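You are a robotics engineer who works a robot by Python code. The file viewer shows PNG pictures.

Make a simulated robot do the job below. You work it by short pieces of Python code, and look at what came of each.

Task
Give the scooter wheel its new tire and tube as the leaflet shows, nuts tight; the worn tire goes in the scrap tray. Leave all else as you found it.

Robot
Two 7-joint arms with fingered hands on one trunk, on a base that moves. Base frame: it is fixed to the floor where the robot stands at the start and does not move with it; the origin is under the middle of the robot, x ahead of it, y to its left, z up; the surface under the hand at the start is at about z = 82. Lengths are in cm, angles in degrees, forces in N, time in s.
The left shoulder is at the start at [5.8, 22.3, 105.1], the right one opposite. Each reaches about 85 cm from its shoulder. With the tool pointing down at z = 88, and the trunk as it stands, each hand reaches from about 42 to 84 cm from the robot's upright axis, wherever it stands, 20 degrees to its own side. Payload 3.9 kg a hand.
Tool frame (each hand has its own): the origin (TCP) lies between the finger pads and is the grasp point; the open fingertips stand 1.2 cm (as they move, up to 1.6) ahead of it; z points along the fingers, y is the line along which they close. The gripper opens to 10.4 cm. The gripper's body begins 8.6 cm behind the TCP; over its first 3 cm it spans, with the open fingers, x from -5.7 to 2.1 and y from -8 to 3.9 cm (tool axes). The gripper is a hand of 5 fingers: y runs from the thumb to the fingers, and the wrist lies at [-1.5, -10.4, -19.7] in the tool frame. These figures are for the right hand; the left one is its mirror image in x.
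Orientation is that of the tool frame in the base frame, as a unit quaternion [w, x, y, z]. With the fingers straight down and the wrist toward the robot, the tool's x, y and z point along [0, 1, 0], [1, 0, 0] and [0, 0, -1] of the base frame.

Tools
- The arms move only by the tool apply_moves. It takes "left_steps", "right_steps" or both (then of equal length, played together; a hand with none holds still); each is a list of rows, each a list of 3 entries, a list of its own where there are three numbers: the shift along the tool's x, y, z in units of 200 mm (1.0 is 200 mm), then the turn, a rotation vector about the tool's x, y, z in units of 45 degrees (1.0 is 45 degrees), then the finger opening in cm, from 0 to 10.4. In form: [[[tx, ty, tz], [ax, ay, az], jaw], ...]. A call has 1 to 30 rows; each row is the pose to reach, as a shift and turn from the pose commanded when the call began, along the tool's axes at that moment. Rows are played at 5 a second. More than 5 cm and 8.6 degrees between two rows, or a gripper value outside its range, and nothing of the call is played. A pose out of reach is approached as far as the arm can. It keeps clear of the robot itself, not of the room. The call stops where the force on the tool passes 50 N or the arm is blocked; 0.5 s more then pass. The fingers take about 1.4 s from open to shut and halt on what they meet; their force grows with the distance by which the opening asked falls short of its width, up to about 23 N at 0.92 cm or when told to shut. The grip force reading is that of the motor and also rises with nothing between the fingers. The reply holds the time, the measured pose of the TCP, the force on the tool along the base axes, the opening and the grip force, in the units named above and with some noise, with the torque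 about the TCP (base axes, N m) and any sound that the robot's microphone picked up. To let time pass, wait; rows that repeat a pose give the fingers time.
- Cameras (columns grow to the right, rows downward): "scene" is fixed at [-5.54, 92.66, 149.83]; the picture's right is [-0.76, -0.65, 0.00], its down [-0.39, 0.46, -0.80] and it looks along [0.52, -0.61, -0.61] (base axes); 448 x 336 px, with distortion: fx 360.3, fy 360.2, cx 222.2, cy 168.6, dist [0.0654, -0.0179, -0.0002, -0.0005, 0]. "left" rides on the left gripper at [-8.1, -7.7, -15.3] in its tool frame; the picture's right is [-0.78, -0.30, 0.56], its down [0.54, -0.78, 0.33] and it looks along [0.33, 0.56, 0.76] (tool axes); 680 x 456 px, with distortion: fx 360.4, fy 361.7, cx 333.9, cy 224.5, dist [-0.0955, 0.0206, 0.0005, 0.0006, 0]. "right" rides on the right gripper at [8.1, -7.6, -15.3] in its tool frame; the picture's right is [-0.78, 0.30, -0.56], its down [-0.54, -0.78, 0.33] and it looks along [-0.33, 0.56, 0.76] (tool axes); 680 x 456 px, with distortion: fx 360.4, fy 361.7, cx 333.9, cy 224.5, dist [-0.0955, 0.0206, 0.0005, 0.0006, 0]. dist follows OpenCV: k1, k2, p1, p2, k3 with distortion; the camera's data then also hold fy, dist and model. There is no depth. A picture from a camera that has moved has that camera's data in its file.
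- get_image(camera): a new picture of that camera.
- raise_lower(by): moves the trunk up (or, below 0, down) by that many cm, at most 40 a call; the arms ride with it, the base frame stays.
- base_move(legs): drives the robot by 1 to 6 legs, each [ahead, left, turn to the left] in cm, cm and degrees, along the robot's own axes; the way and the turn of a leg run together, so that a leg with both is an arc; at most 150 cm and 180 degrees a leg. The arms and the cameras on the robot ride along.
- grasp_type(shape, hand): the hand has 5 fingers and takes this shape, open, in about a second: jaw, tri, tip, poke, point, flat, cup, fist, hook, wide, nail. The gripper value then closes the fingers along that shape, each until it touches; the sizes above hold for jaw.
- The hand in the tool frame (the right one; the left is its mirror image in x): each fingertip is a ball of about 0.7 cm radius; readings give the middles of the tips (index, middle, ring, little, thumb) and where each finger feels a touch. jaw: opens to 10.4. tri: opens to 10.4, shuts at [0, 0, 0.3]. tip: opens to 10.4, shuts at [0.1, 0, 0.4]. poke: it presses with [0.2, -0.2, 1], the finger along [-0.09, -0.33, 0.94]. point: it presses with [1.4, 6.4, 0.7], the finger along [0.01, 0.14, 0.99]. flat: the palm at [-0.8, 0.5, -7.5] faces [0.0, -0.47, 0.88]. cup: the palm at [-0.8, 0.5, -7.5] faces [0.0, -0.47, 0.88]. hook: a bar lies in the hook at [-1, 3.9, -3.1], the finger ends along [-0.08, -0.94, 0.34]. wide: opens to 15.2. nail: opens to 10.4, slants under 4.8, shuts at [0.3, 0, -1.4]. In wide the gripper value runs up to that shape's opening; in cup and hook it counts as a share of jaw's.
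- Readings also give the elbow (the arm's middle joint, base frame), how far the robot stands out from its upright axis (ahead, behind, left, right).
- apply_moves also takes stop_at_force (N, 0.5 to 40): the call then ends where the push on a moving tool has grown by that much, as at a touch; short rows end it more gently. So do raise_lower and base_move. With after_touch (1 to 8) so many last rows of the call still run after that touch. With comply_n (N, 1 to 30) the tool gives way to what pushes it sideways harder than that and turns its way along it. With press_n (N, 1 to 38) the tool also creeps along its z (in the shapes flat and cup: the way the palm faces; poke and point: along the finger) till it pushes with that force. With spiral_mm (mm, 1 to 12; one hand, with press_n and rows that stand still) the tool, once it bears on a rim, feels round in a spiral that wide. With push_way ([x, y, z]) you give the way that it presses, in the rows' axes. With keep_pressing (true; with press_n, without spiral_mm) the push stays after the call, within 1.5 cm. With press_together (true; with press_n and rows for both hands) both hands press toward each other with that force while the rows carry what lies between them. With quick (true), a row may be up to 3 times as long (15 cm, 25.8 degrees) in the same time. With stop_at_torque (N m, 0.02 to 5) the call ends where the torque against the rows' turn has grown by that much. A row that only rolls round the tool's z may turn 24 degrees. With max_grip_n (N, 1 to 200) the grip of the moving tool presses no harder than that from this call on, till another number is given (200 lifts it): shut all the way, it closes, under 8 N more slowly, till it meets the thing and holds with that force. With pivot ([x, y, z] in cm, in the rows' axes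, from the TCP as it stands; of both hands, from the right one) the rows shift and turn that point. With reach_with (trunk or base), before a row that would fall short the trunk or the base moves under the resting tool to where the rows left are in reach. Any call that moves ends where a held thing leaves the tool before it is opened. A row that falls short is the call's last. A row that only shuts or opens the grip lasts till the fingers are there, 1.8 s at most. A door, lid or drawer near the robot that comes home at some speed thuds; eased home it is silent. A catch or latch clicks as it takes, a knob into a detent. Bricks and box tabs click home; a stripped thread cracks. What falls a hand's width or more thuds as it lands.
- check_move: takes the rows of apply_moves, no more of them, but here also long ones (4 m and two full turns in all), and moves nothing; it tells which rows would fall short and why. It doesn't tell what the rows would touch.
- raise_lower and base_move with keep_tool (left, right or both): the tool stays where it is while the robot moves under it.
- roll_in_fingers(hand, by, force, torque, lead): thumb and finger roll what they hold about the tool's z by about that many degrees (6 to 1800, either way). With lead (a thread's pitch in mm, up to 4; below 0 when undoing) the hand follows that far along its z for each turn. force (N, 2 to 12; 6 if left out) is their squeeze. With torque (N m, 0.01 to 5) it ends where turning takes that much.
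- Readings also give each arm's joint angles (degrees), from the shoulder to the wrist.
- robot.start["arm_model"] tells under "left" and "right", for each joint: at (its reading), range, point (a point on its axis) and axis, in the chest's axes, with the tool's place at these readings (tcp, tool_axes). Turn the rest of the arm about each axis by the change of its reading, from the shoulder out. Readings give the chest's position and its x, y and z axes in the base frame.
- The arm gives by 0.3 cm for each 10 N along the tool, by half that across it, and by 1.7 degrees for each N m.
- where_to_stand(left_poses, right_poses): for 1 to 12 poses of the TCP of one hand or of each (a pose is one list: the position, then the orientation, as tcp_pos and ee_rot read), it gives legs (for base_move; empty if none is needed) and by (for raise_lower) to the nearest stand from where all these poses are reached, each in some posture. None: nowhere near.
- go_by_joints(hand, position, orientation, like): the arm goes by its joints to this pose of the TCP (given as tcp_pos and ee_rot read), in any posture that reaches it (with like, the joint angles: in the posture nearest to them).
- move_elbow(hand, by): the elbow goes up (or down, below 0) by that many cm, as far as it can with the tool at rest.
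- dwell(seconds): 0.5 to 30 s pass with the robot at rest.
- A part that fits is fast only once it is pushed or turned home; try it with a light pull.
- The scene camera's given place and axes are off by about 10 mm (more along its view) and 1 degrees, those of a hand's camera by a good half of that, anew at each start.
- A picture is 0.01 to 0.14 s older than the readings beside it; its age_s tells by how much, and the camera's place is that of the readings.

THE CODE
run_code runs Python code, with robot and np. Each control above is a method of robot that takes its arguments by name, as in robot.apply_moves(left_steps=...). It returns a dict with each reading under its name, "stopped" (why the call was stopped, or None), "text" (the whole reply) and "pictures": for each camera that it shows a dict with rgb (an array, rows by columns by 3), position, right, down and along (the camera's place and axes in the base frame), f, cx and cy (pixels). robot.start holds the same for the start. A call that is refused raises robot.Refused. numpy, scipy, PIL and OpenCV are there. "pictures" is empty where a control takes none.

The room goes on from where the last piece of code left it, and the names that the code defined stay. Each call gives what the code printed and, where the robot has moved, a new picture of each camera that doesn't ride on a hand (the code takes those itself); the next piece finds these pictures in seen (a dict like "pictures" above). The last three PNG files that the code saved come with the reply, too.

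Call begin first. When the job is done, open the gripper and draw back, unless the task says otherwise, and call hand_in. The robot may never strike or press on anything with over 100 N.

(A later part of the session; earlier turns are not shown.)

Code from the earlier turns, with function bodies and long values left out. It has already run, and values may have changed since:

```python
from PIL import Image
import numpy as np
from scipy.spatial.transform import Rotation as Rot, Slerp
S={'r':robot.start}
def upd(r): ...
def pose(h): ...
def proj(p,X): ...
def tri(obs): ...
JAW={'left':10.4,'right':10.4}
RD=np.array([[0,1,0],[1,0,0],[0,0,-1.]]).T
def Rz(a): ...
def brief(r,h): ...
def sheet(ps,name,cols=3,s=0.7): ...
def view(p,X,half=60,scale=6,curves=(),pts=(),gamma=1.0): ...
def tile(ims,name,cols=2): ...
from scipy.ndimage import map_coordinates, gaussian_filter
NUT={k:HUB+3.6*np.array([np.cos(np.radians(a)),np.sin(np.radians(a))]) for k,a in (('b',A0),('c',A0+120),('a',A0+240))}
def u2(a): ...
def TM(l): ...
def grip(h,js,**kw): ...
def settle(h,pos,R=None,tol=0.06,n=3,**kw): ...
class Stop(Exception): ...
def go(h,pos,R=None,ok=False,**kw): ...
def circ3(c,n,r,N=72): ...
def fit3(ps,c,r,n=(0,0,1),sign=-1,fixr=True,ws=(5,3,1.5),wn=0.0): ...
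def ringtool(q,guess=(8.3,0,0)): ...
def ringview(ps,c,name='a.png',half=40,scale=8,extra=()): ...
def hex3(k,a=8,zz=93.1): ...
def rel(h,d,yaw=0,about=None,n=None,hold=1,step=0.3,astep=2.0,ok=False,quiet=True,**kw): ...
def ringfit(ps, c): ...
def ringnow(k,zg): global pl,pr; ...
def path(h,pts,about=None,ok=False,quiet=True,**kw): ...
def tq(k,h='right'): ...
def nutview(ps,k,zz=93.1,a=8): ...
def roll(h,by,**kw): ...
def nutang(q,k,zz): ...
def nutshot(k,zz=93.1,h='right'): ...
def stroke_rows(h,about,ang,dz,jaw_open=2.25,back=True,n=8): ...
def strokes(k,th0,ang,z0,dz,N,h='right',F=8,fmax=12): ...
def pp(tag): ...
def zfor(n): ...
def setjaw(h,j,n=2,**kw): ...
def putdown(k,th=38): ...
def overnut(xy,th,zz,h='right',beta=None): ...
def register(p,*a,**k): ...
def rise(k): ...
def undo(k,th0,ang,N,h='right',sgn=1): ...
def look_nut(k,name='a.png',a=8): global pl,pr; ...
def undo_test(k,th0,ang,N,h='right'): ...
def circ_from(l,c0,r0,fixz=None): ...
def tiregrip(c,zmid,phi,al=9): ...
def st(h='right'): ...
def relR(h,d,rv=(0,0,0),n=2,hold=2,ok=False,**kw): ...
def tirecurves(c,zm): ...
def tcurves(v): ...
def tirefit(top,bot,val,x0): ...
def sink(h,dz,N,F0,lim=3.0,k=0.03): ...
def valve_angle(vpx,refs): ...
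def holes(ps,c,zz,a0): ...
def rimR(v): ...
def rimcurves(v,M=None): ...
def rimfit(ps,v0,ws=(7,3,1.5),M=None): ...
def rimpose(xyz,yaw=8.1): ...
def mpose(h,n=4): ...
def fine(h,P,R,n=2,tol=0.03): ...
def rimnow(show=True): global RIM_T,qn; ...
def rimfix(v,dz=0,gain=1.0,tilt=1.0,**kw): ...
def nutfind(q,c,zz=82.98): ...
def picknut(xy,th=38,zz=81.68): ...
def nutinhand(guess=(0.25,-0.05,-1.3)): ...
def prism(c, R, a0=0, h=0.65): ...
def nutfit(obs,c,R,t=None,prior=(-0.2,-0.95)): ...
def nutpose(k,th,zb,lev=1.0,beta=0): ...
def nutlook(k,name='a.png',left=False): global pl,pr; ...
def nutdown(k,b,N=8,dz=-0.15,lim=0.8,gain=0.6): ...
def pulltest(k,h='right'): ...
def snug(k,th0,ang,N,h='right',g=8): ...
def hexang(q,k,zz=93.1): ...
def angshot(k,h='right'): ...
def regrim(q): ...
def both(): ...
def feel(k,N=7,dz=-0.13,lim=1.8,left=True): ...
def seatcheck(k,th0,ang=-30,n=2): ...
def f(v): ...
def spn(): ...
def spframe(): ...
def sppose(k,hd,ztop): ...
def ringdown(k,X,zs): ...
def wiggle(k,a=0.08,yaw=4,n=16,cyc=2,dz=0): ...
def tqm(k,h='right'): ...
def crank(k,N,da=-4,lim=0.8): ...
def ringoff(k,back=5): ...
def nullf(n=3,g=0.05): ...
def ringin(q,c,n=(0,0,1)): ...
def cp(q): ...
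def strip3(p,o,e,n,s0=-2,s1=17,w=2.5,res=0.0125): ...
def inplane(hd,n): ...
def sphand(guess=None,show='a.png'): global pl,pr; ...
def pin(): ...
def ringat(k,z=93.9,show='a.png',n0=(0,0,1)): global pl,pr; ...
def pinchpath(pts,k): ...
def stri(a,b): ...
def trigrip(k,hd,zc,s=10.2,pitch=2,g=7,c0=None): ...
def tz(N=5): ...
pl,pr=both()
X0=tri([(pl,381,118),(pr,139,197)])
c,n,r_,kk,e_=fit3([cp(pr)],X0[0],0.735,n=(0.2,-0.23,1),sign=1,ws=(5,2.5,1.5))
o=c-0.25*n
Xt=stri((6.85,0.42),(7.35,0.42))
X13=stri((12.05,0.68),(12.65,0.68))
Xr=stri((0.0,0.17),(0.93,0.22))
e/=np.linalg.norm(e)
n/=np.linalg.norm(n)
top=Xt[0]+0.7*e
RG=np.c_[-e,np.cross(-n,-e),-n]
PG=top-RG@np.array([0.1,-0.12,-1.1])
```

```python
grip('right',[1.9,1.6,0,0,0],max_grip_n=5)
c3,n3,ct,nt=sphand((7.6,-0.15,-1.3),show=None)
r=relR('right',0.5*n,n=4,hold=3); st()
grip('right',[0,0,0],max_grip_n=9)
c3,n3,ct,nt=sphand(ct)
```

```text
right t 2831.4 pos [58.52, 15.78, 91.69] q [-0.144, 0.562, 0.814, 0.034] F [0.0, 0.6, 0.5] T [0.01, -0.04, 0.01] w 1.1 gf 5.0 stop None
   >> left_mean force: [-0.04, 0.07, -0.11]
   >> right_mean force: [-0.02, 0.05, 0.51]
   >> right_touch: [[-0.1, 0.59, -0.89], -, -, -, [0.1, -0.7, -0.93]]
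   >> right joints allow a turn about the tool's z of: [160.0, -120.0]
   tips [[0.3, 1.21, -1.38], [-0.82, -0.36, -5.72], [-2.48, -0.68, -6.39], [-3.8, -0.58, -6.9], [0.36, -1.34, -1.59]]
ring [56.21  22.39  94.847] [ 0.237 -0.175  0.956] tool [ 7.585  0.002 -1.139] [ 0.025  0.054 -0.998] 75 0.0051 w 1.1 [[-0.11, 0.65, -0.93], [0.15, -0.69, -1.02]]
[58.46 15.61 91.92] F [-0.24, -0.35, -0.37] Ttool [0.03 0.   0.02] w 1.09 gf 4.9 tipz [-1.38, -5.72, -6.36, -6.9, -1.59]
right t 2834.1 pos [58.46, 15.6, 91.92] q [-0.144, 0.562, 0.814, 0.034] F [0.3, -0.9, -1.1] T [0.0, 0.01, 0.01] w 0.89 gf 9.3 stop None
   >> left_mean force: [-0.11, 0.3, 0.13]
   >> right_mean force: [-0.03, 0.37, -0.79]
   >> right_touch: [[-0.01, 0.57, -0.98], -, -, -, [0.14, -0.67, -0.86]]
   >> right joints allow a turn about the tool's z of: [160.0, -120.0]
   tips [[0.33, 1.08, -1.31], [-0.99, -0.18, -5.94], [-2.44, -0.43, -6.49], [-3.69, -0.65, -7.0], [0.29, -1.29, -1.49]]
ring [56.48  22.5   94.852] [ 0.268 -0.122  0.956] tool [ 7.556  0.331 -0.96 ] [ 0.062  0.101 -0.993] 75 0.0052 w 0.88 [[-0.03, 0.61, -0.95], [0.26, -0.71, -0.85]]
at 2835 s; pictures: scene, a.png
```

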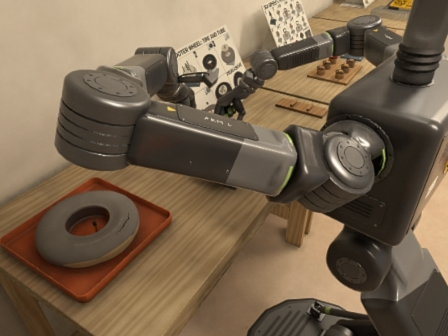

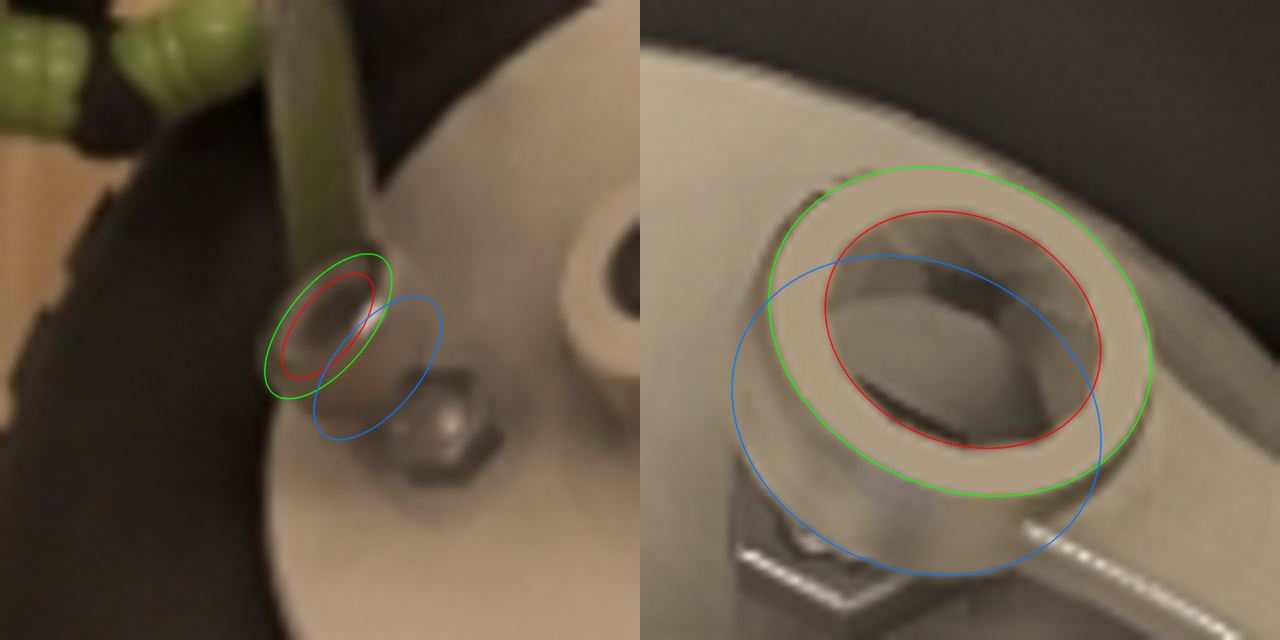

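```python
PIN=np.array([0.1,-0.08,-0.92])
SP={'c':ct,'n':nt}
upd(robot.dwell(seconds=6)); c3,n3,ct,nt=sphand(show=None); SP={'c':ct,'n':nt}
def spframe():
    z=-SP['n']/np.linalg.norm(SP['n']); x=SP['c']-(PIN-0.45*z); x=x-z*(x@z); x/=np.linalg.norm(x)
    return np.c_[x,np.cross(z,x),z]
P,R=sppose('b',-70,95.2); r=go('right',P,R,step=0.2,astep=1.5,quiet=True,hold=2)
c3,n3,ct,nt=sphand(); SP={'c':ct,'n':nt}
upd(robot.dwell(seconds=6)); c3,n3,ct,nt=sphand(); SP={'c':ct,'n':nt}
print('nut b',hexang(pr,'b'))
```

```text
ring [56.442 22.509 94.812] [ 0.173 -0.17   0.97 ] tool [ 7.565  0.302 -0.912] [ 0.054 -0.005 -0.999] 73 0.005 w 0.9 [[-0.03, 0.53, -0.77], [0.23, -0.81, -0.84]]
ring [55.91  22.902 95.504] [-0.013 -0.005  1.   ] tool [ 7.717  0.517 -0.712] [ 0.061 -0.021 -0.998] 75 0.0055 w 0.9 [[-0.1, 0.47, -0.91], [0.2, -0.74, -0.85]]
ring [55.937 22.952 94.9  ] [0.329 0.138 0.934] tool [ 7.718  0.568 -0.107] [ 0.053  0.351 -0.935] 49 0.0085 w 0.89 [[0.06, 0.75, -0.85], [0.25, -0.75, -0.94]]
nut b 33.0
at 2851 s; pictures: scene, a.png
```

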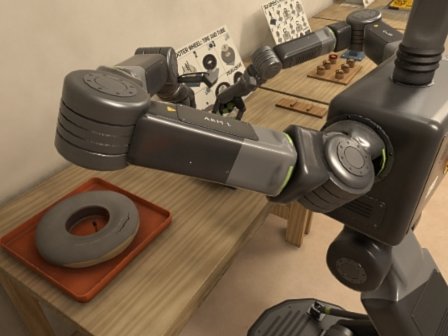

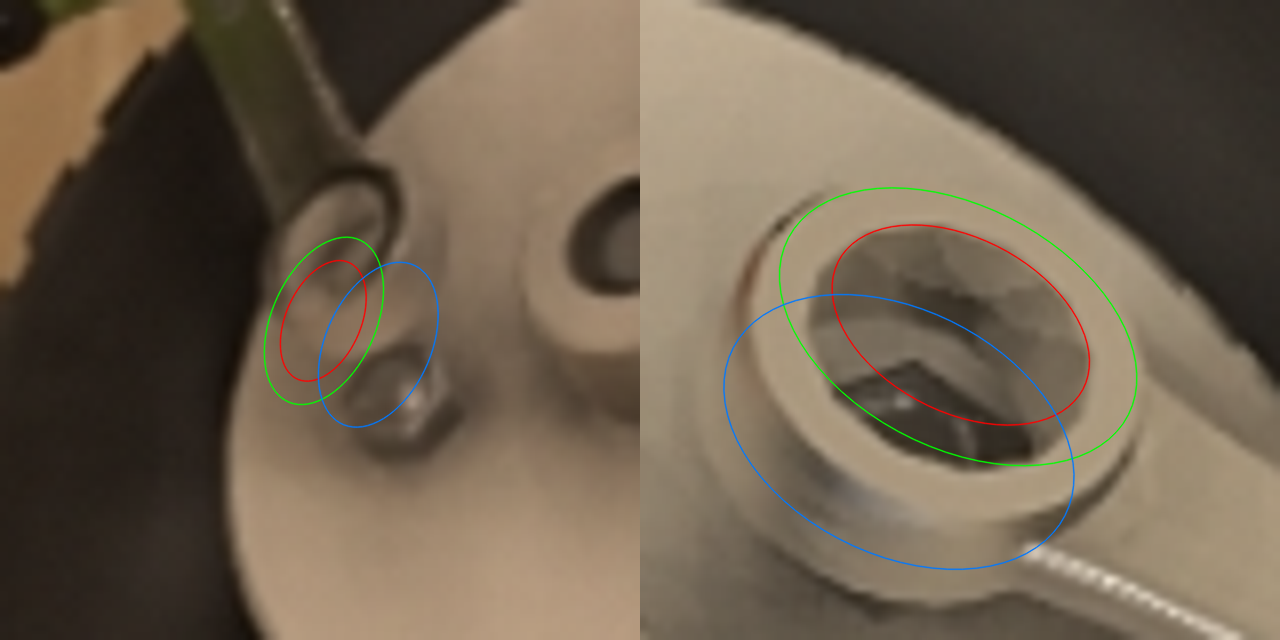

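```python
def ringrob(q,c0,n0=(0,0,1),spread=0.25):
    q=cp(q); best=None; tR=q['tcp'][1]
    for d in [(0,0),(0,1),(0,-1),(1,0),(-1,0),(0,2),(0,-2)]:
        try: c,n,r_,kk,e_=fit3([q],np.array(c0)+spread*(d[0]*tR[:,0]+d[1]*tR[:,1]),0.728,n=n0,sign=1,ws=(5,2.5,1.5))
        except Exception: continue
        sc=kk-2000*e_-(100 if np.linalg.norm(c-c0)>2 else 0)-30*max(0,np.arccos(np.clip(n@np.array(n0)/np.linalg.norm(n0),-1,1))-0.2)
        if best is None or sc>best[0]: best=(sc,c,n,kk,e_)
        if kk>=74 and e_<0.006: break
    return best[1:]
def sp(k=None,show='a.png',update=True,z=None):
    global pl,pr,SP
    pl,pr=both(); tp,tR=pr['tcp']; tp=tp+pr.get('reg',np.zeros(3))
    c0=tp+tR@SP['c'] if z is None else np.r_[NUT[k],z]
    c,n,kk,e_=ringrob(pr,c0,tR@SP['n'] if z is None else (0,0,1))
    r=S['r']; pn=tp+tR@PIN; ct,nt=tR.T@(c-tp),tR.T@n; d=pn-c; hd=np.degrees(np.arctan2(d[1],d[0]))
    print('off' if k else 'c',(c[:2]-(NUT[k] if k else 0)).round(2),'z %.2f hd %.1f pitch %.1f roll %.1f'%(c[2],hd,np.degrees(n[:2]@u2(hd)),np.degrees(n[:2]@u2(hd+90))),'| tool',ct.round(2),nt[:2].round(2),kk,round(e_,4),'pin %.2f'%pn[2],'w',r['right_gripper_width'],'F',r['right_mean force'],[r['right_touch'][i] and r['right_touch'][i][2] for i in (0,4)] if r.get('right_touch') else None)
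    if update and kk>=68 and e_<0.008: SP={'c':ct,'n':nt}
    if show: tile([view(q,c,half=40,scale=8,curves=[circ3(c,n,0.735),circ3(c,n,1.02),circ3(c-0.9*n,n,1.02)]) for q in (pl,pr)],show)
    S['ring']=(c,n,hd); return c
SP={'c':np.array([7.7,0.4,-0.75]),'n':np.array([0.06,0,-1.])}
for i in range(5): sp('b'); upd(robot.dwell(seconds=2))
```

```text
off [-0.28 -0.04] z 95.78 hd -68.6 pitch 1.4 roll 3.1 | tool [ 7.75  0.17 -0.98] [0.03 0.05] 75 0.0052 pin 95.25 w 0.89 F [0.19, -0.01, -0.79] [-0.77, -0.89]
off [-0.28 -0.03] z 95.78 hd -68.6 pitch 1.0 roll 2.5 | tool [ 7.76  0.17 -0.99] [0.04 0.04] 75 0.0048 pin 95.25 w 0.89 F [0.07, 0.14, -0.9] [-0.84, -0.93]
off [0.02 0.11] z 95.72 hd -71.1 pitch 1.1 roll 3.2 | tool [ 7.77  0.51 -0.93] [0.04 0.05] 75 0.005 pin 95.25 w 0.89 F [-0.23, 0.3, -1.08] [-0.89, -0.91]
off [0.03 0.11] z 95.72 hd -71.2 pitch 1.0 roll 3.3 | tool [ 7.76  0.51 -0.92] [0.04 0.05] 75 0.0047 pin 95.25 w 0.89 F [-0.25, 0.18, -0.61] [-0.9, -0.91]
off [0.03 0.12] z 95.71 hd -71.2 pitch 1.1 roll 3.2 | tool [ 7.77  0.52 -0.91] [0.04 0.05] 75 0.0048 pin 95.25 w 0.89 F [-0.02, -0.16, -0.51] [-0.99, -0.86]
at 2863 s; pictures: scene, a.png
```

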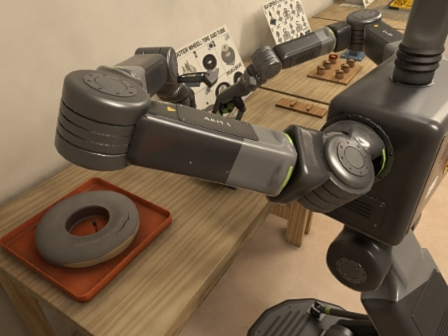

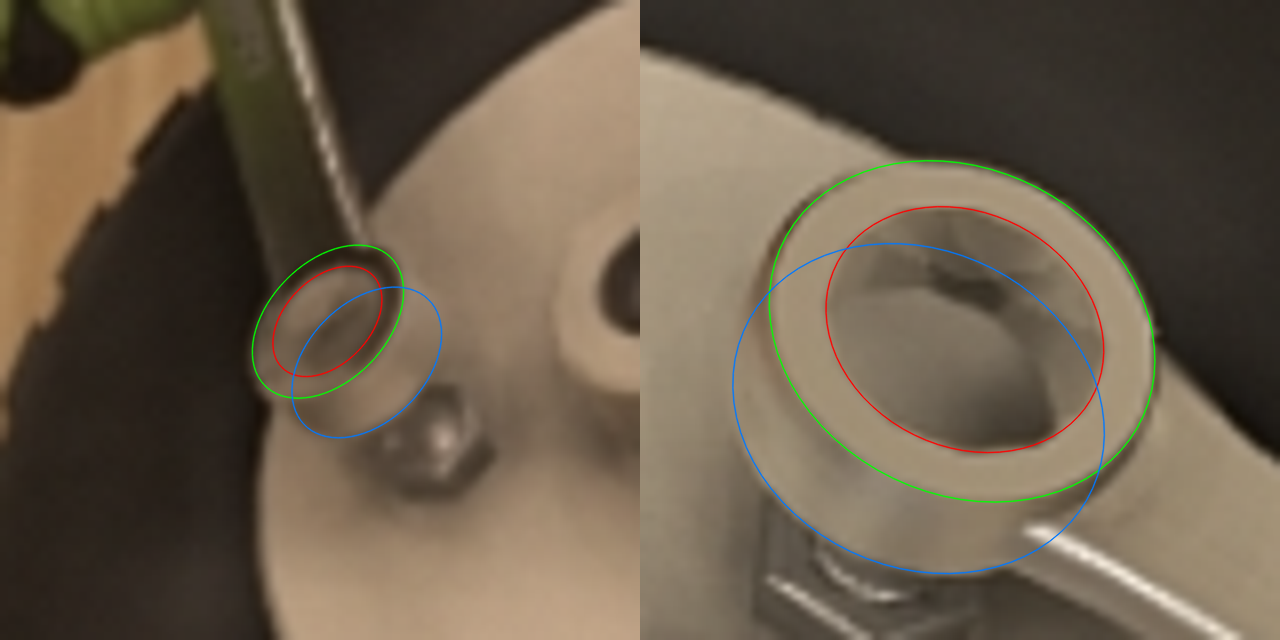

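```python
P,R=sppose('b',-70,96.2); go('right',P,R,step=0.3,quiet=True)
P,R=sppose('a',-50,96.2); go('right',P,R,step=0.5,astep=2,quiet=True)
P,R=sppose('a',-9,96.0); go('right',P,R,step=0.5,astep=3,quiet=True,hold=1); c=sp('a',None)
P,R=sppose('a',-9,94.7); go('right',P,R,step=0.3,astep=2,quiet=True,hold=2); c=sp('a')
```

```text
off [-0.03 -0.57] z 97.04 hd -4.5 pitch -3.7 roll 24.8 | tool [ 7.63 -0.02 -1.91] [0.1  0.48] 43 0.0086 pin 95.78 w 0.83 F [0.03, 0.13, -0.85] [-0.75, -0.91]
off [0.35 0.13] z 94.10 hd -9.9 pitch 1.6 roll 9.8 | tool [ 7.73  0.61 -0.23] [-0.01  0.21] 38 0.0061 pin 94.50 w 0.91 F [0.06, -0.01, -1.05] [-0.89, -0.94]
at 2873 s; pictures: scene, a.png
```

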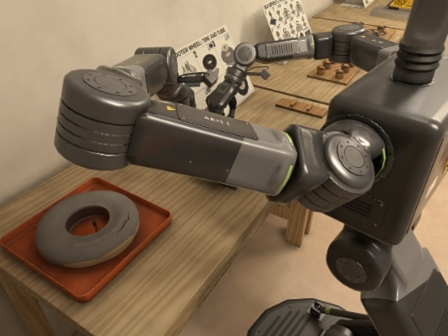

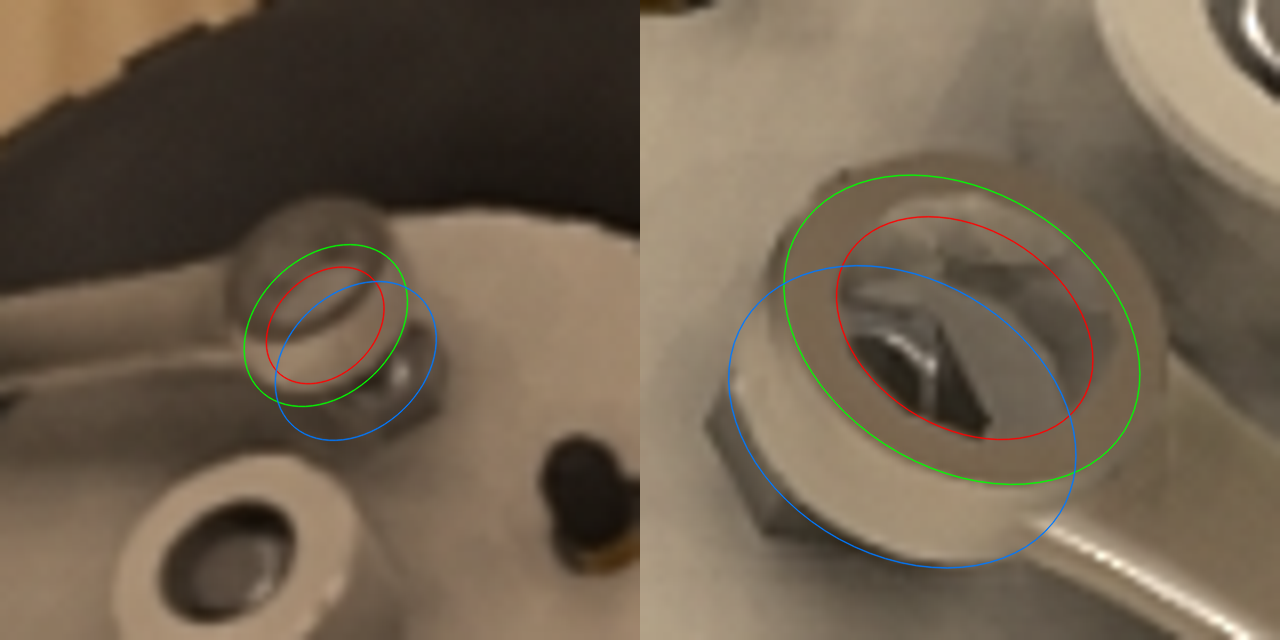

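```python
from scipy.optimize import minimize
def ringfit2(ps,c0,n0,wl=1.0):
    for q in ps:
        if 'gr' not in q:
            g=gaussian_filter(q['rgb'].astype(float),(0.7,0.7,0)); q['gr']=(np.gradient(g,axis=1),np.gradient(g,axis=0))
    n0=np.array(n0,float)/n0[2]
    def score(v):
        c=v[:3]; n=np.array([n0[0]+v[3]*0.5,n0[1]+v[4]*0.5,1]); n/=np.linalg.norm(n); s=0
        for q in ps:
            for r_,dz,wt in ((1.02,0,1),(0.735,0,1.3),(1.03,0.88,0.5)):
                C=circ3(c-dz*n,n,r_,40); P=proj(q,C); Pt=np.roll(P,-1,0)-np.roll(P,1,0); Nn=np.c_[Pt[:,1],-Pt[:,0]]; Nn/=np.linalg.norm(Nn,axis=1)[:,None]
                vv=[map_coordinates(q['gr'][0][...,k],P.T[::-1],order=1)*Nn[:,0]+map_coordinates(q['gr'][1][...,k],P.T[::-1],order=1)*Nn[:,1] for k in (0,2)]
                a=np.sqrt(np.minimum(np.hypot(*vv),25)+0.5)
                if dz: a=a[((C-c)@(q['position']-c)*1.0+dz*n@(q['position']-c))>0]
                s+=wt*a.mean()*(wl if q['hand']=='left' else 1)
        return s-4*(v[3]**2+v[4]**2)-0.5*(c[2]-c0[2])**2
    st_=[np.r_[np.array(c0)+o,0,0] for o in ([0,0,0],[0,0,.3],[0,0,-.3],[.2,0,0],[-.2,0,0],[0,.2,0],[0,-.2,0],[.2,.2,0],[-.2,-.2,0],[.2,-.2,0],[-.2,.2,0])]
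    res=[minimize(lambda v:-score(v),v0,method='Nelder-Mead',options=dict(xatol=0.01,fatol=5e-3,maxfev=160,initial_simplex=v0+np.r_[np.zeros((1,5)),0.1*np.eye(5)])) for v0 in st_]
    b=min(res,key=lambda s:s.fun); b=minimize(lambda v:-score(v),b.x,method='Nelder-Mead',options=dict(xatol=0.004,fatol=1e-3,initial_simplex=b.x+np.r_[np.zeros((1,5)),0.04*np.eye(5)]))
    v=b.x; n=np.array([n0[0]+v[3]*0.5,n0[1]+v[4]*0.5,1]); return v[:3],n/np.linalg.norm(n),-b.fun
USEL=True
def sp(k=None,show='a.png',update=True,z=None,new=True):
    global pl,pr,SP
    if new: pl,pr=both()
    tp,tR=pr['tcp']; tp=tp+pr.get('reg',np.zeros(3))
    c0=tp+tR@SP['c'] if z is None else np.r_[NUT[k],z]
    c,n,sc=ringfit2([pl,pr] if USEL else [pr],c0,tR@SP['n'] if z is None else np.array([0,0,1.]))
    r=S['r']; pn=tp+tR@PIN; ct,nt=tR.T@(c-tp),tR.T@n; d=pn-c; hd=np.degrees(np.arctan2(d[1],d[0]))
    print('off' if k else 'c',(c[:2]-(NUT[k] if k else 0)).round(2),'z %.2f hd %.1f pitch %.1f roll %.1f'%(c[2],hd,np.degrees(n[:2]@u2(hd)),np.degrees(n[:2]@u2(hd+90))),'| tool',ct.round(2),nt[:2].round(2),'sc %.1f'%sc,'pin %.2f'%pn[2],'w',r['right_gripper_width'],'F',r['right_mean force'],[r['right_touch'][i] and r['right_touch'][i][2] for i in (0,4)] if r.get('right_touch') else None)
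    if update: SP={'c':ct,'n':nt}
    if show: tile([view(q,c,half=40,scale=8,curves=[circ3(c,n,0.735),circ3(c,n,1.02),circ3(c-0.9*n,n,1.02)]) for q in (pl,pr)],show)
    S['ring']=(c,n,hd); return c
import time; t0=time.time(); c=sp('a'); print(time.time()-t0)
```

```text
off [ 0.35 -0.2 ] z 94.79 hd -7.5 pitch -0.8 roll 2.2 | tool [ 7.72  0.31 -0.94] [0.04 0.08] sc 20.4 pin 94.50 w 0.91 F [0.3, -0.56, -0.85] [-0.89, -0.87]
7.911311149597168
at 2873 s; pictures: scene, a.png
```

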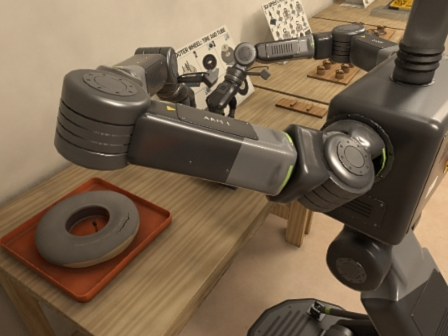

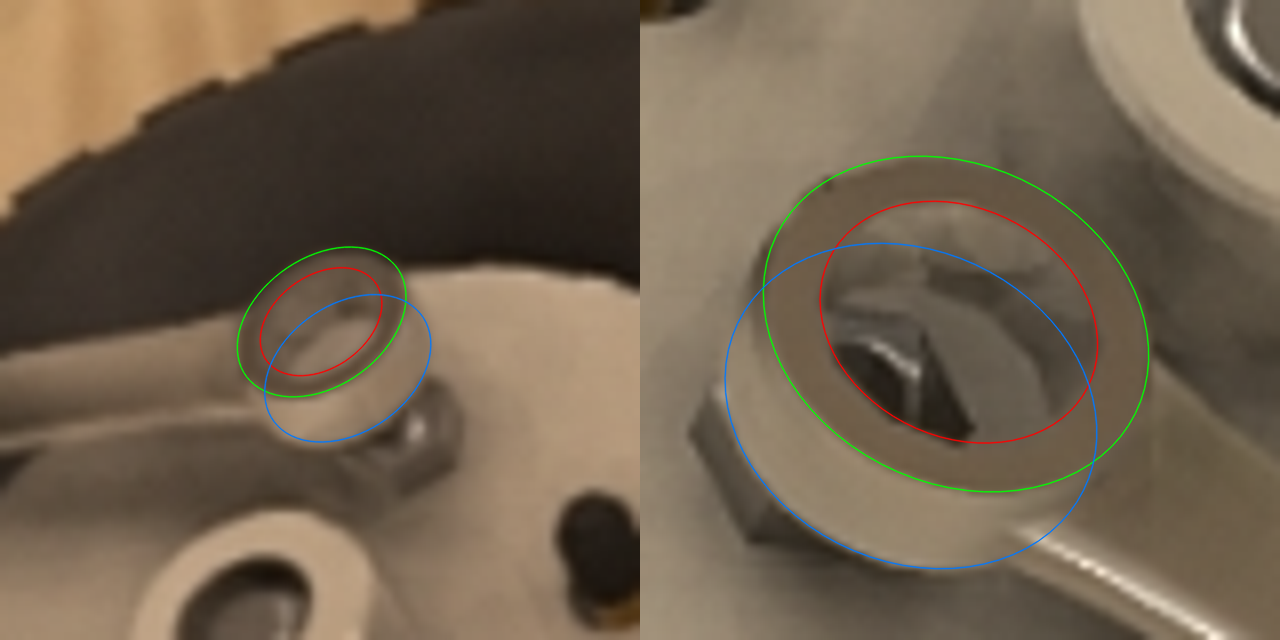

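```python
def spmove(k,z,hd=None,gain=0.85,lev=0.7,n=3):
    """move so that the measured ring goes to the nut axis at height z, levelled"""
    c,nn,h0=S['ring']; p0,R0=pose('right')
    rv=np.cross(nn,[0,0,1])*lev+np.radians([0,0,0 if hd is None else hd-h0])
    d=np.r_[(NUT[k]-c[:2])*gain,z-c[2]]; rows=[]
    for i in range(1,n+1):
        Q=Rot.from_rotvec(rv*i/n).as_matrix(); pk=c+Q@(p0-c)+d*i/n
        rows.append([list(R0.T@(pk-p0)/20),list(np.degrees(R0.T@rv)*i/n/45),0.0])
    r=upd(robot.apply_moves(right_steps=rows+[rows[-1]]*3))
    if r['stopped']: brief(r,'right'); raise Stop(r['stopped'])
spmove('a',94.35,-9); c=sp('a',None)
spmove('a',94.05,-9); c=sp('a',None)
spmove('a',93.8,-9); c=sp('a')
```

```text
off [-0.05 -0.01] z 94.40 hd -9.3 pitch -1.5 roll 1.6 | tool [ 7.7   0.29 -1.17] [0.06 0.1 ] sc 19.3 pin 93.84 w 0.91 F [-0.25, -0.02, -0.63] [-0.87, -0.88]
off [-0.01  0.  ] z 94.06 hd -8.7 pitch -0.8 roll 0.1 | tool [ 7.73  0.27 -1.25] [0.07 0.09] sc 20.6 pin 93.23 w 0.92 F [-0.03, -0.37, -0.57] [-0.93, -0.87]
off [0.2  0.09] z 94.02 hd -10.9 pitch 3.5 roll -0.0 | tool [ 7.56  0.6  -1.31] [0.01 0.09] sc 21.0 pin 93.08 w 0.9 F [0.32, -0.12, -0.74] [-0.88, -0.9]
at 2879 s; pictures: scene, a.png
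```

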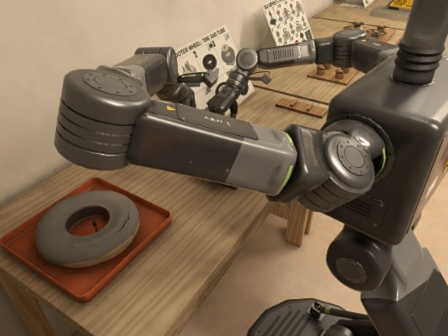

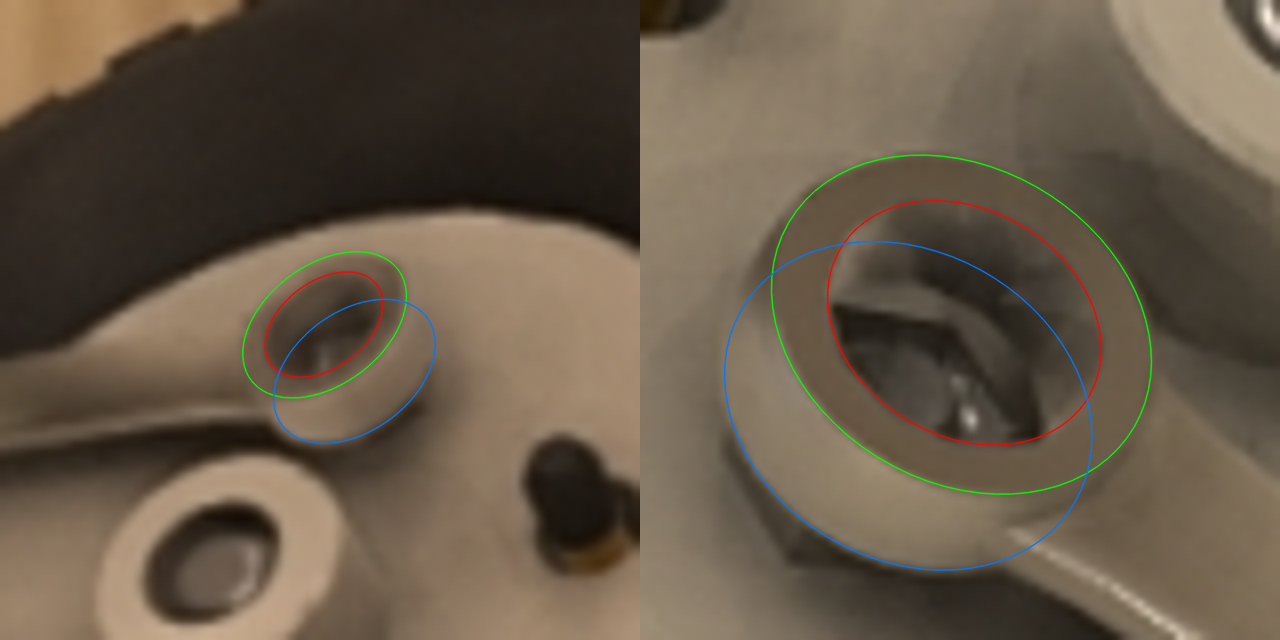

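```python
pinchpath([(-0.1,-0.04,0,0,-0.7),(-0.19,-0.08,0,0,-1.5)]+[(-0.19,-0.08,0,0,-1.5)]*2,'a'); c=sp('a',None,z=93.9)
if c[2]>93.7:
    rel('right',np.r_[(NUT['a']-c[:2])*0.8,0],n=1,hold=0); wiggle('a'); c=sp('a',z=93.7)
```

```text
off [-0.01  0.13] z 94.06 hd -12.0 pitch 2.9 roll 0.2 | tool [ 7.58  0.68 -1.53] [-0.   0.1] sc 20.4 pin 93.04 w 0.9 F [0.12, -0.2, 0.05] [-0.91, -0.85]
off [-0.03 -0.18] z 94.09 hd -9.9 pitch 1.5 roll 2.6 | tool [ 7.54  0.43 -1.59] [0.02 0.14] sc 20.3 pin 93.03 w 0.86 F [-0.25, -0.43, -0.65] [-0.93, -0.9]
at 2885 s; pictures: scene, a.png
```

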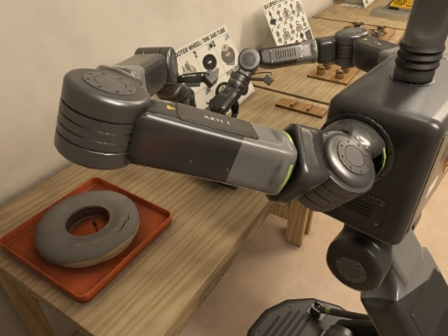

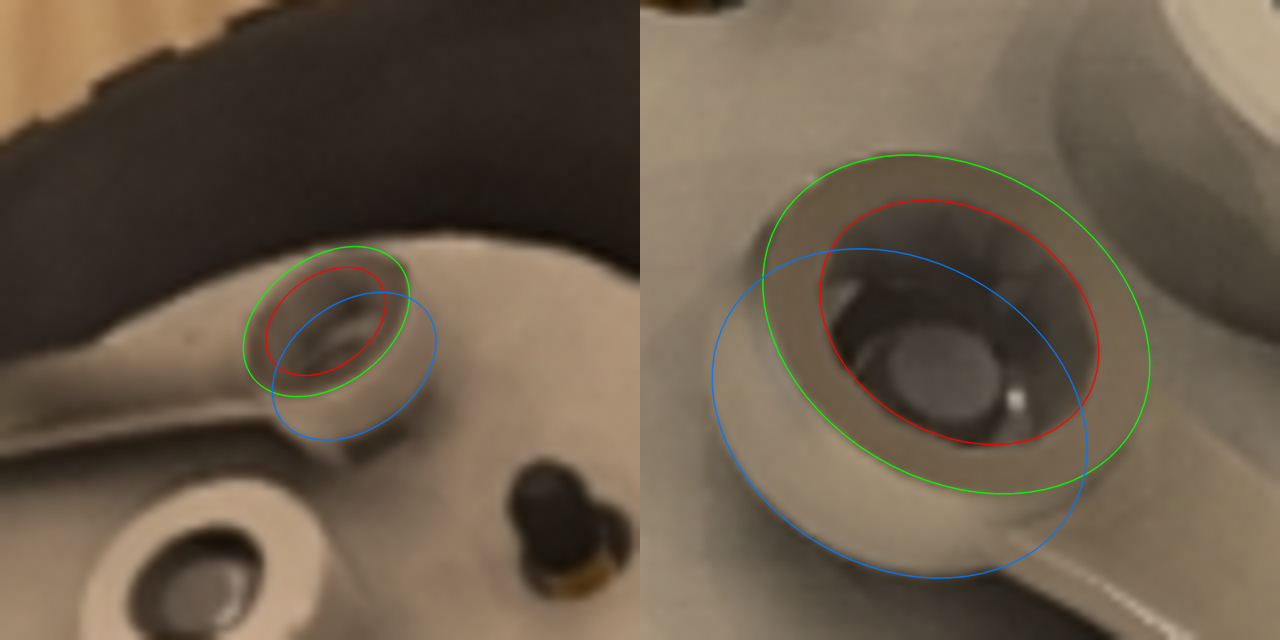

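```python
def search(k,yaw0=0,yaw1=-8,a=0.1,b=0.06,dp=-2.0,dz=0.0,N=24):
    c,nn,hd=S['ring']; e=u2(hd); f=u2(hd+90); d0=(NUT[k]-c[:2])*0.9; pts=[]
    for i in range(1,N+1):
        w=min(1,i/3); v=d0*w+w*(a*np.sin(2*np.pi*i/8)*f+b*np.sin(2*np.pi*i/5.3)*e)
        pts.append((v[0],v[1],dz*i/N,yaw0*w+(yaw1-yaw0)*i/N,dp*i/N))
    pts+=[(d0[0],d0[1],dz,yaw1,dp)]*3
    pinchpath(pts,k); return sp(k,z=93.75)
c=search('a',yaw0=3,yaw1=-5,dz=0.15,dp=-3)
```

```text
off [-0.07 -0.16] z 94.13 hd -14.0 pitch 1.2 roll 3.4 | tool [ 7.54  0.33 -1.97] [-0.03  0.15] sc 21.7 pin 93.12 w 0.86 F [-0.19, 0.01, -0.18] [-0.83, -0.89]
at 2891 s; pictures: scene, a.png
```

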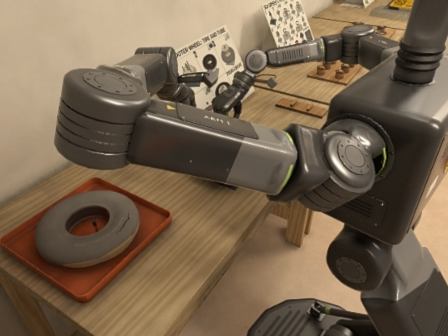

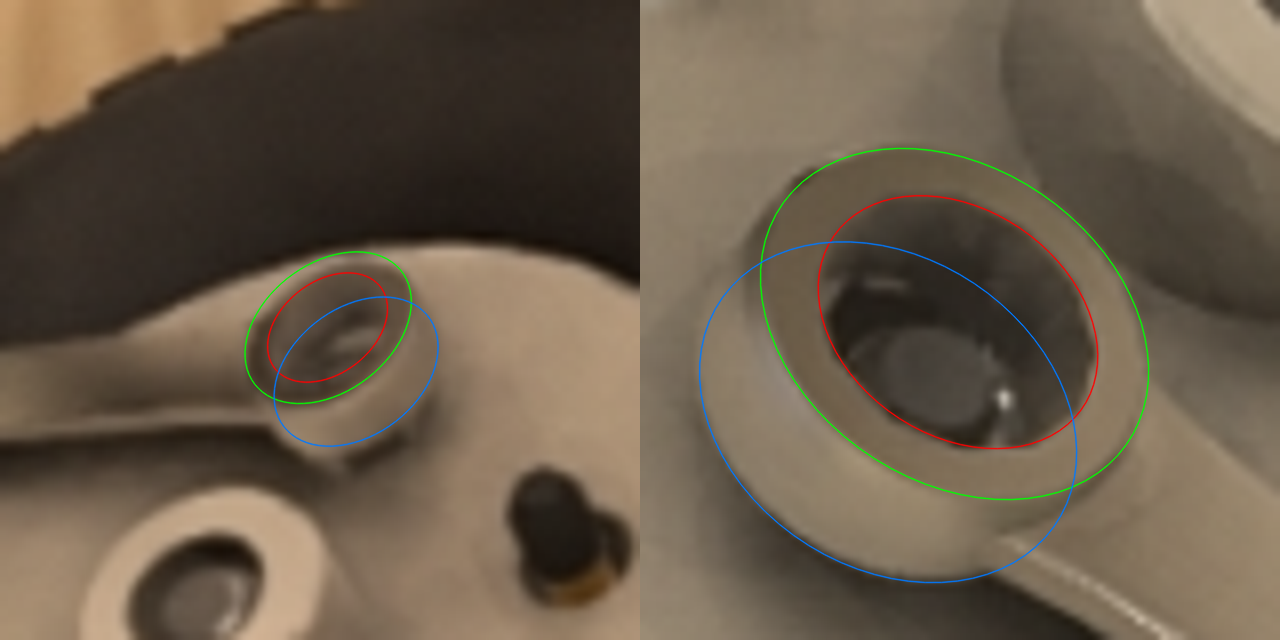

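```python
pinchpath([(0.02*i,0.09*i,0.03*i,1.0*i,0) for i in range(1,5)]+[(0.08,0.36,0.12,4,0)]*3,'a'); c=sp('a',z=93.85)
```

```text
off [0.03 0.26] z 94.05 hd -10.7 pitch 0.2 roll 2.8 | tool [ 7.52  0.35 -1.68] [-0.01  0.14] sc 19.8 pin 93.30 w 0.86 F [0.0, 0.02, -0.52] [-0.86, -0.96]
at 2893 s; pictures: scene, a.png
```

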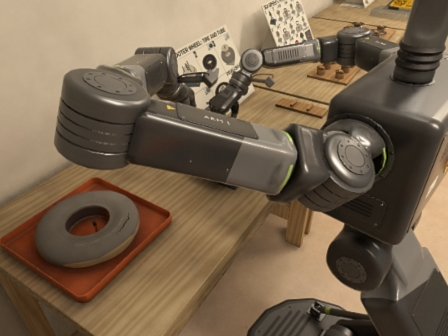

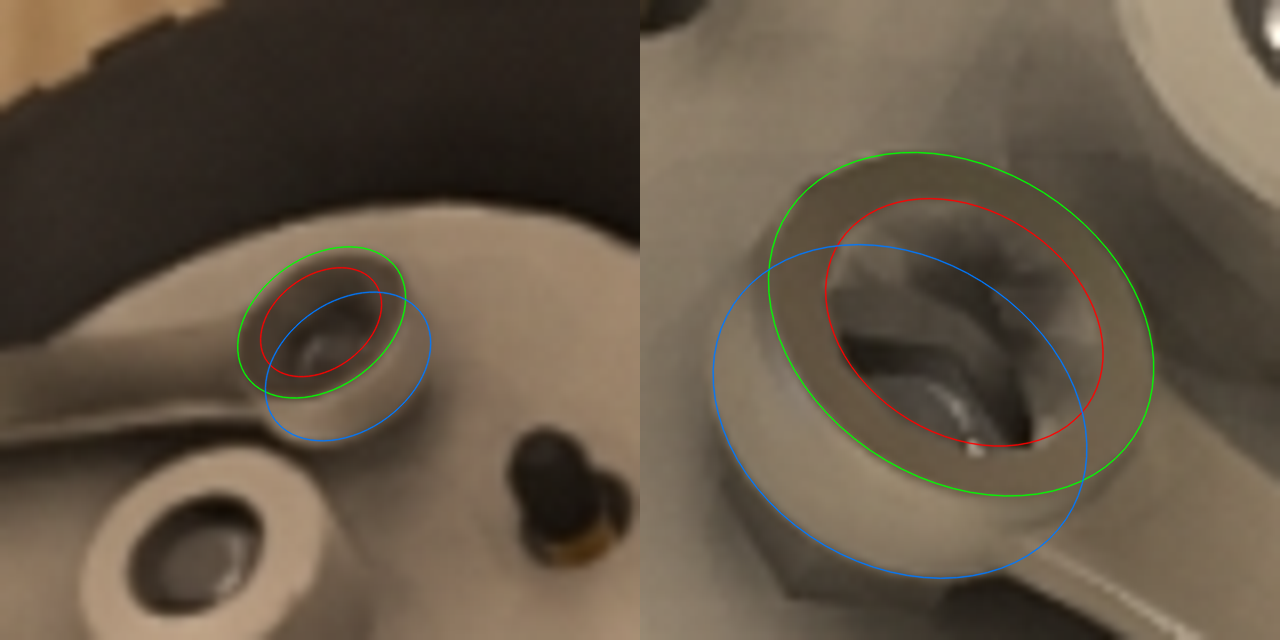

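```python
rel('right',[0,0,0.45],n=2,hold=0)
rel('right',[0,-0.2,0],yaw=-29,about=NUT['a'],astep=3,hold=2); c=sp('a',None)
spmove('a',94.15,-39.5); c=sp('a',None)
spmove('a',93.85,-39.5,lev=0.3); c=sp('a',z=93.9)
```

```text
off [0.36 0.17] z 94.70 hd -41.4 pitch 5.3 roll -2.5 | tool [ 7.48  0.64 -1.88] [-0.1   0.05] sc 22.6 pin 93.73 w 0.62 F [0.1, -0.05, -0.78] [-0.87, -0.84]
off [0.09 0.07] z 94.04 hd -40.1 pitch -0.3 roll -0.8 | tool [ 7.55  0.68 -1.83] [-0.06  0.05] sc 23.1 pin 93.58 w 0.62 F [-0.03, -0.14, -0.62] [-0.94, -0.89]
right t 2899.8 pos [56.87, 14.15, 92.61] q [0.04, 0.294, 0.955, 0.018] F [-0.2, -0.2, 0.1] T [0.02, 0.04, 0.01] w 0.0 gf 8.9 stop stopped in row 6 (right hand): the held thing left the tool; the commanded pose is now the measured one
   >> left_mean force: [-0.13, 0.12, -0.16]
   >> right_mean force: [0.43, -0.07, -0.44]
   >> right joints allow a turn about the tool's z of: [160.0, -170.0]
   >> stopped in row 6 (right hand): the held thing left the tool; the commanded pose is now the measured one
Traceback (most recent call last):
  File "code216", line 5, in <module>
    spmove('a',93.85,-39.5,lev=0.3); c=sp('a',z=93.9)
    ~~~~~~^^^^^^^^^^^^^^^^^^^^^^^^^
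  File "code212", line 11, in spmove
    if r['stopped']: brief(r,'right'); raise Stop(r['stopped'])
                                       ^^^^^^^^^^^^^^^^^^^^^^^^
Stop: stopped in row 6 (right hand): the held thing left the tool; the commanded pose is now the measured one
at 2900 s; pictures: scene
```

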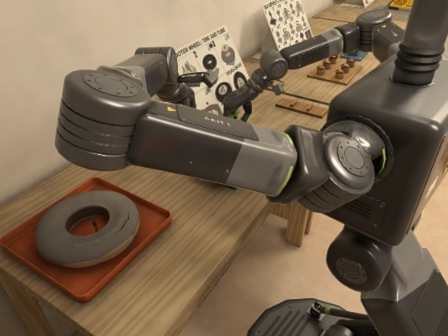

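```python
pl,pr=both(); sheet([pl,pr],'a.png',2,1); tile([view(q,np.r_[NUT['a']+[3,-2],93.0],half=110,scale=3) for q in (pl,pr)],'b.png'); st(); print(S['r'].get('right_touch'))
```

```text
[56.87 14.14 92.61] F [-0.33, 0.05, 0.14] Ttool [-0.03  0.03  0.  ] w 0.0 gf 9.5 tipz [-1.44, -5.97, -6.47, -6.99, -1.55]
None
at 2901 s; pictures: scene, a.png, b.png
```

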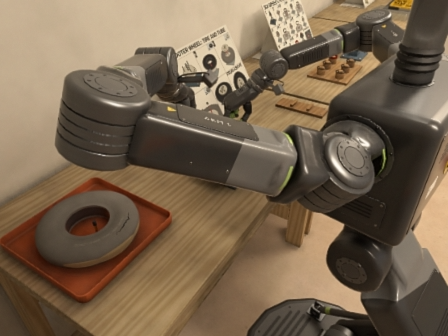

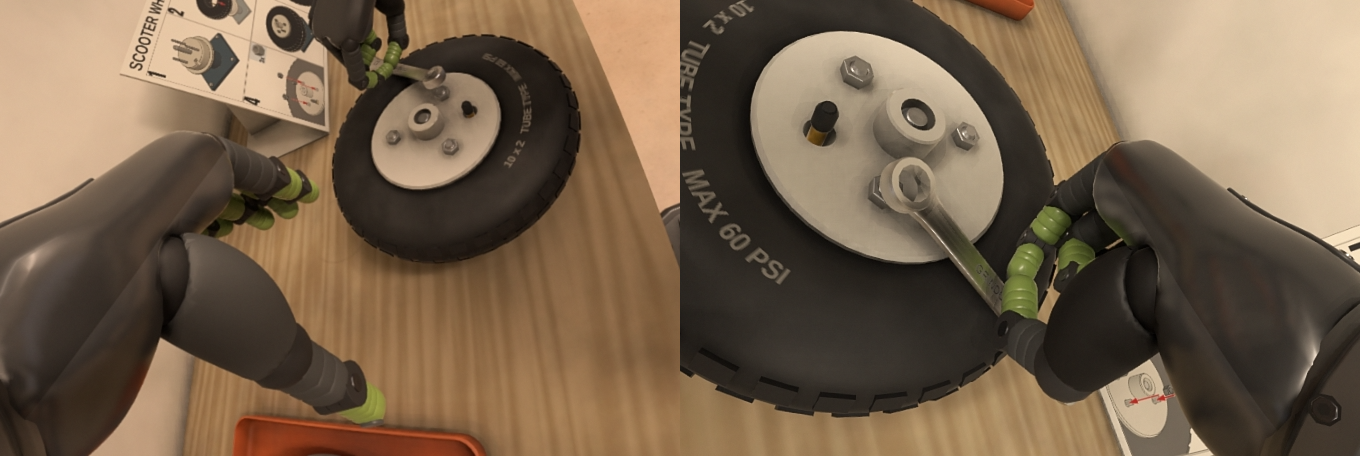

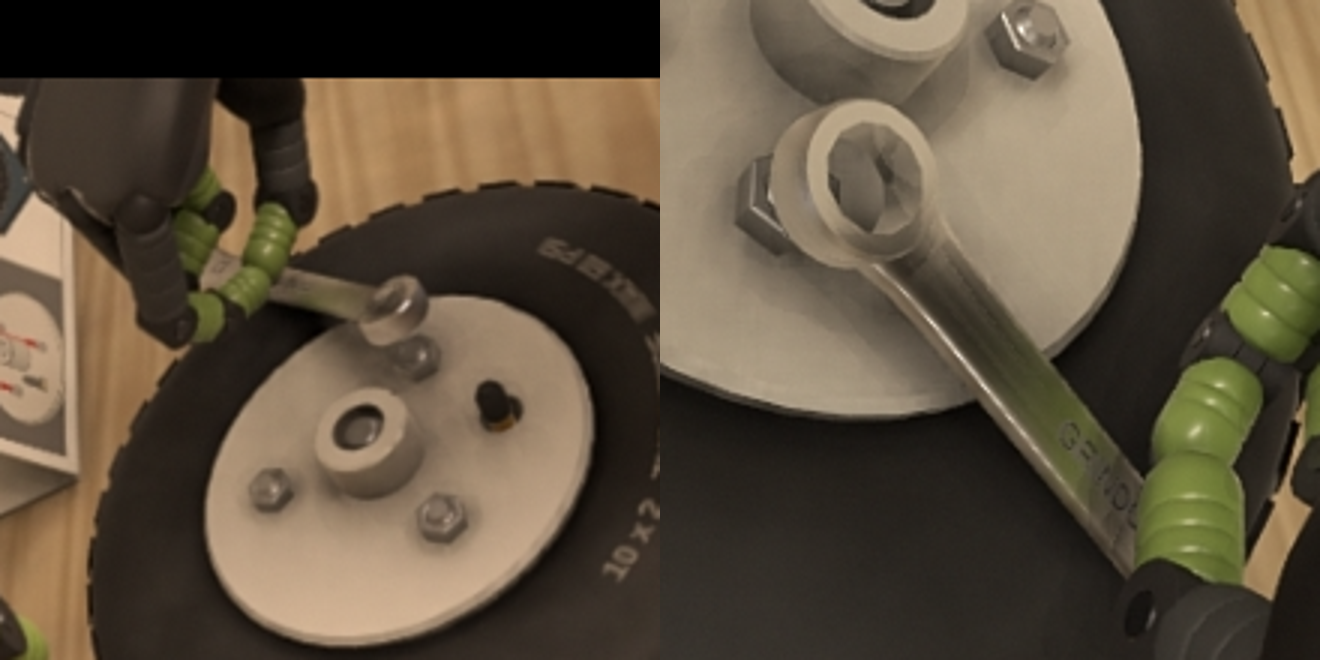

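```python
r=rel('right',[0,0,1.5],step=0.4,hold=0)
r=go('right',[58.2,13.0,96.5],Rz(50)@RD,jaw=2.4,step=0.7,quiet=True,hold=1)
pl,pr=both()
c,n,sc=ringfit2([pl,pr],np.r_[NUT['a']+[0.3,-0.4],95.3],np.r_[0.27*u2(-40)+0.13*u2(-130),0.95]); print(c,n,sc)
tile([view(q,c,half=40,scale=8,curves=[circ3(c,n,0.735),circ3(c,n,1.02),circ3(c-0.9*n,n,1.02)]) for q in (pl,pr)],'b.png')
e=inplane(-40,n); o=c-0.25*n; f_=np.cross(n,e)
Image.fromarray(np.vstack([strip3(pr,o,e,n),strip3(pl,o,e,n)])).save('a.png'); print(e,o+8*e)
```

```text
[51.175 18.549 95.193] [ 0.172 -0.248  0.953] 20.532003073500096
[ 0.733 -0.615 -0.292] [56.993 13.694 92.616]
at 2904 s; pictures: scene, b.png, a.png
```

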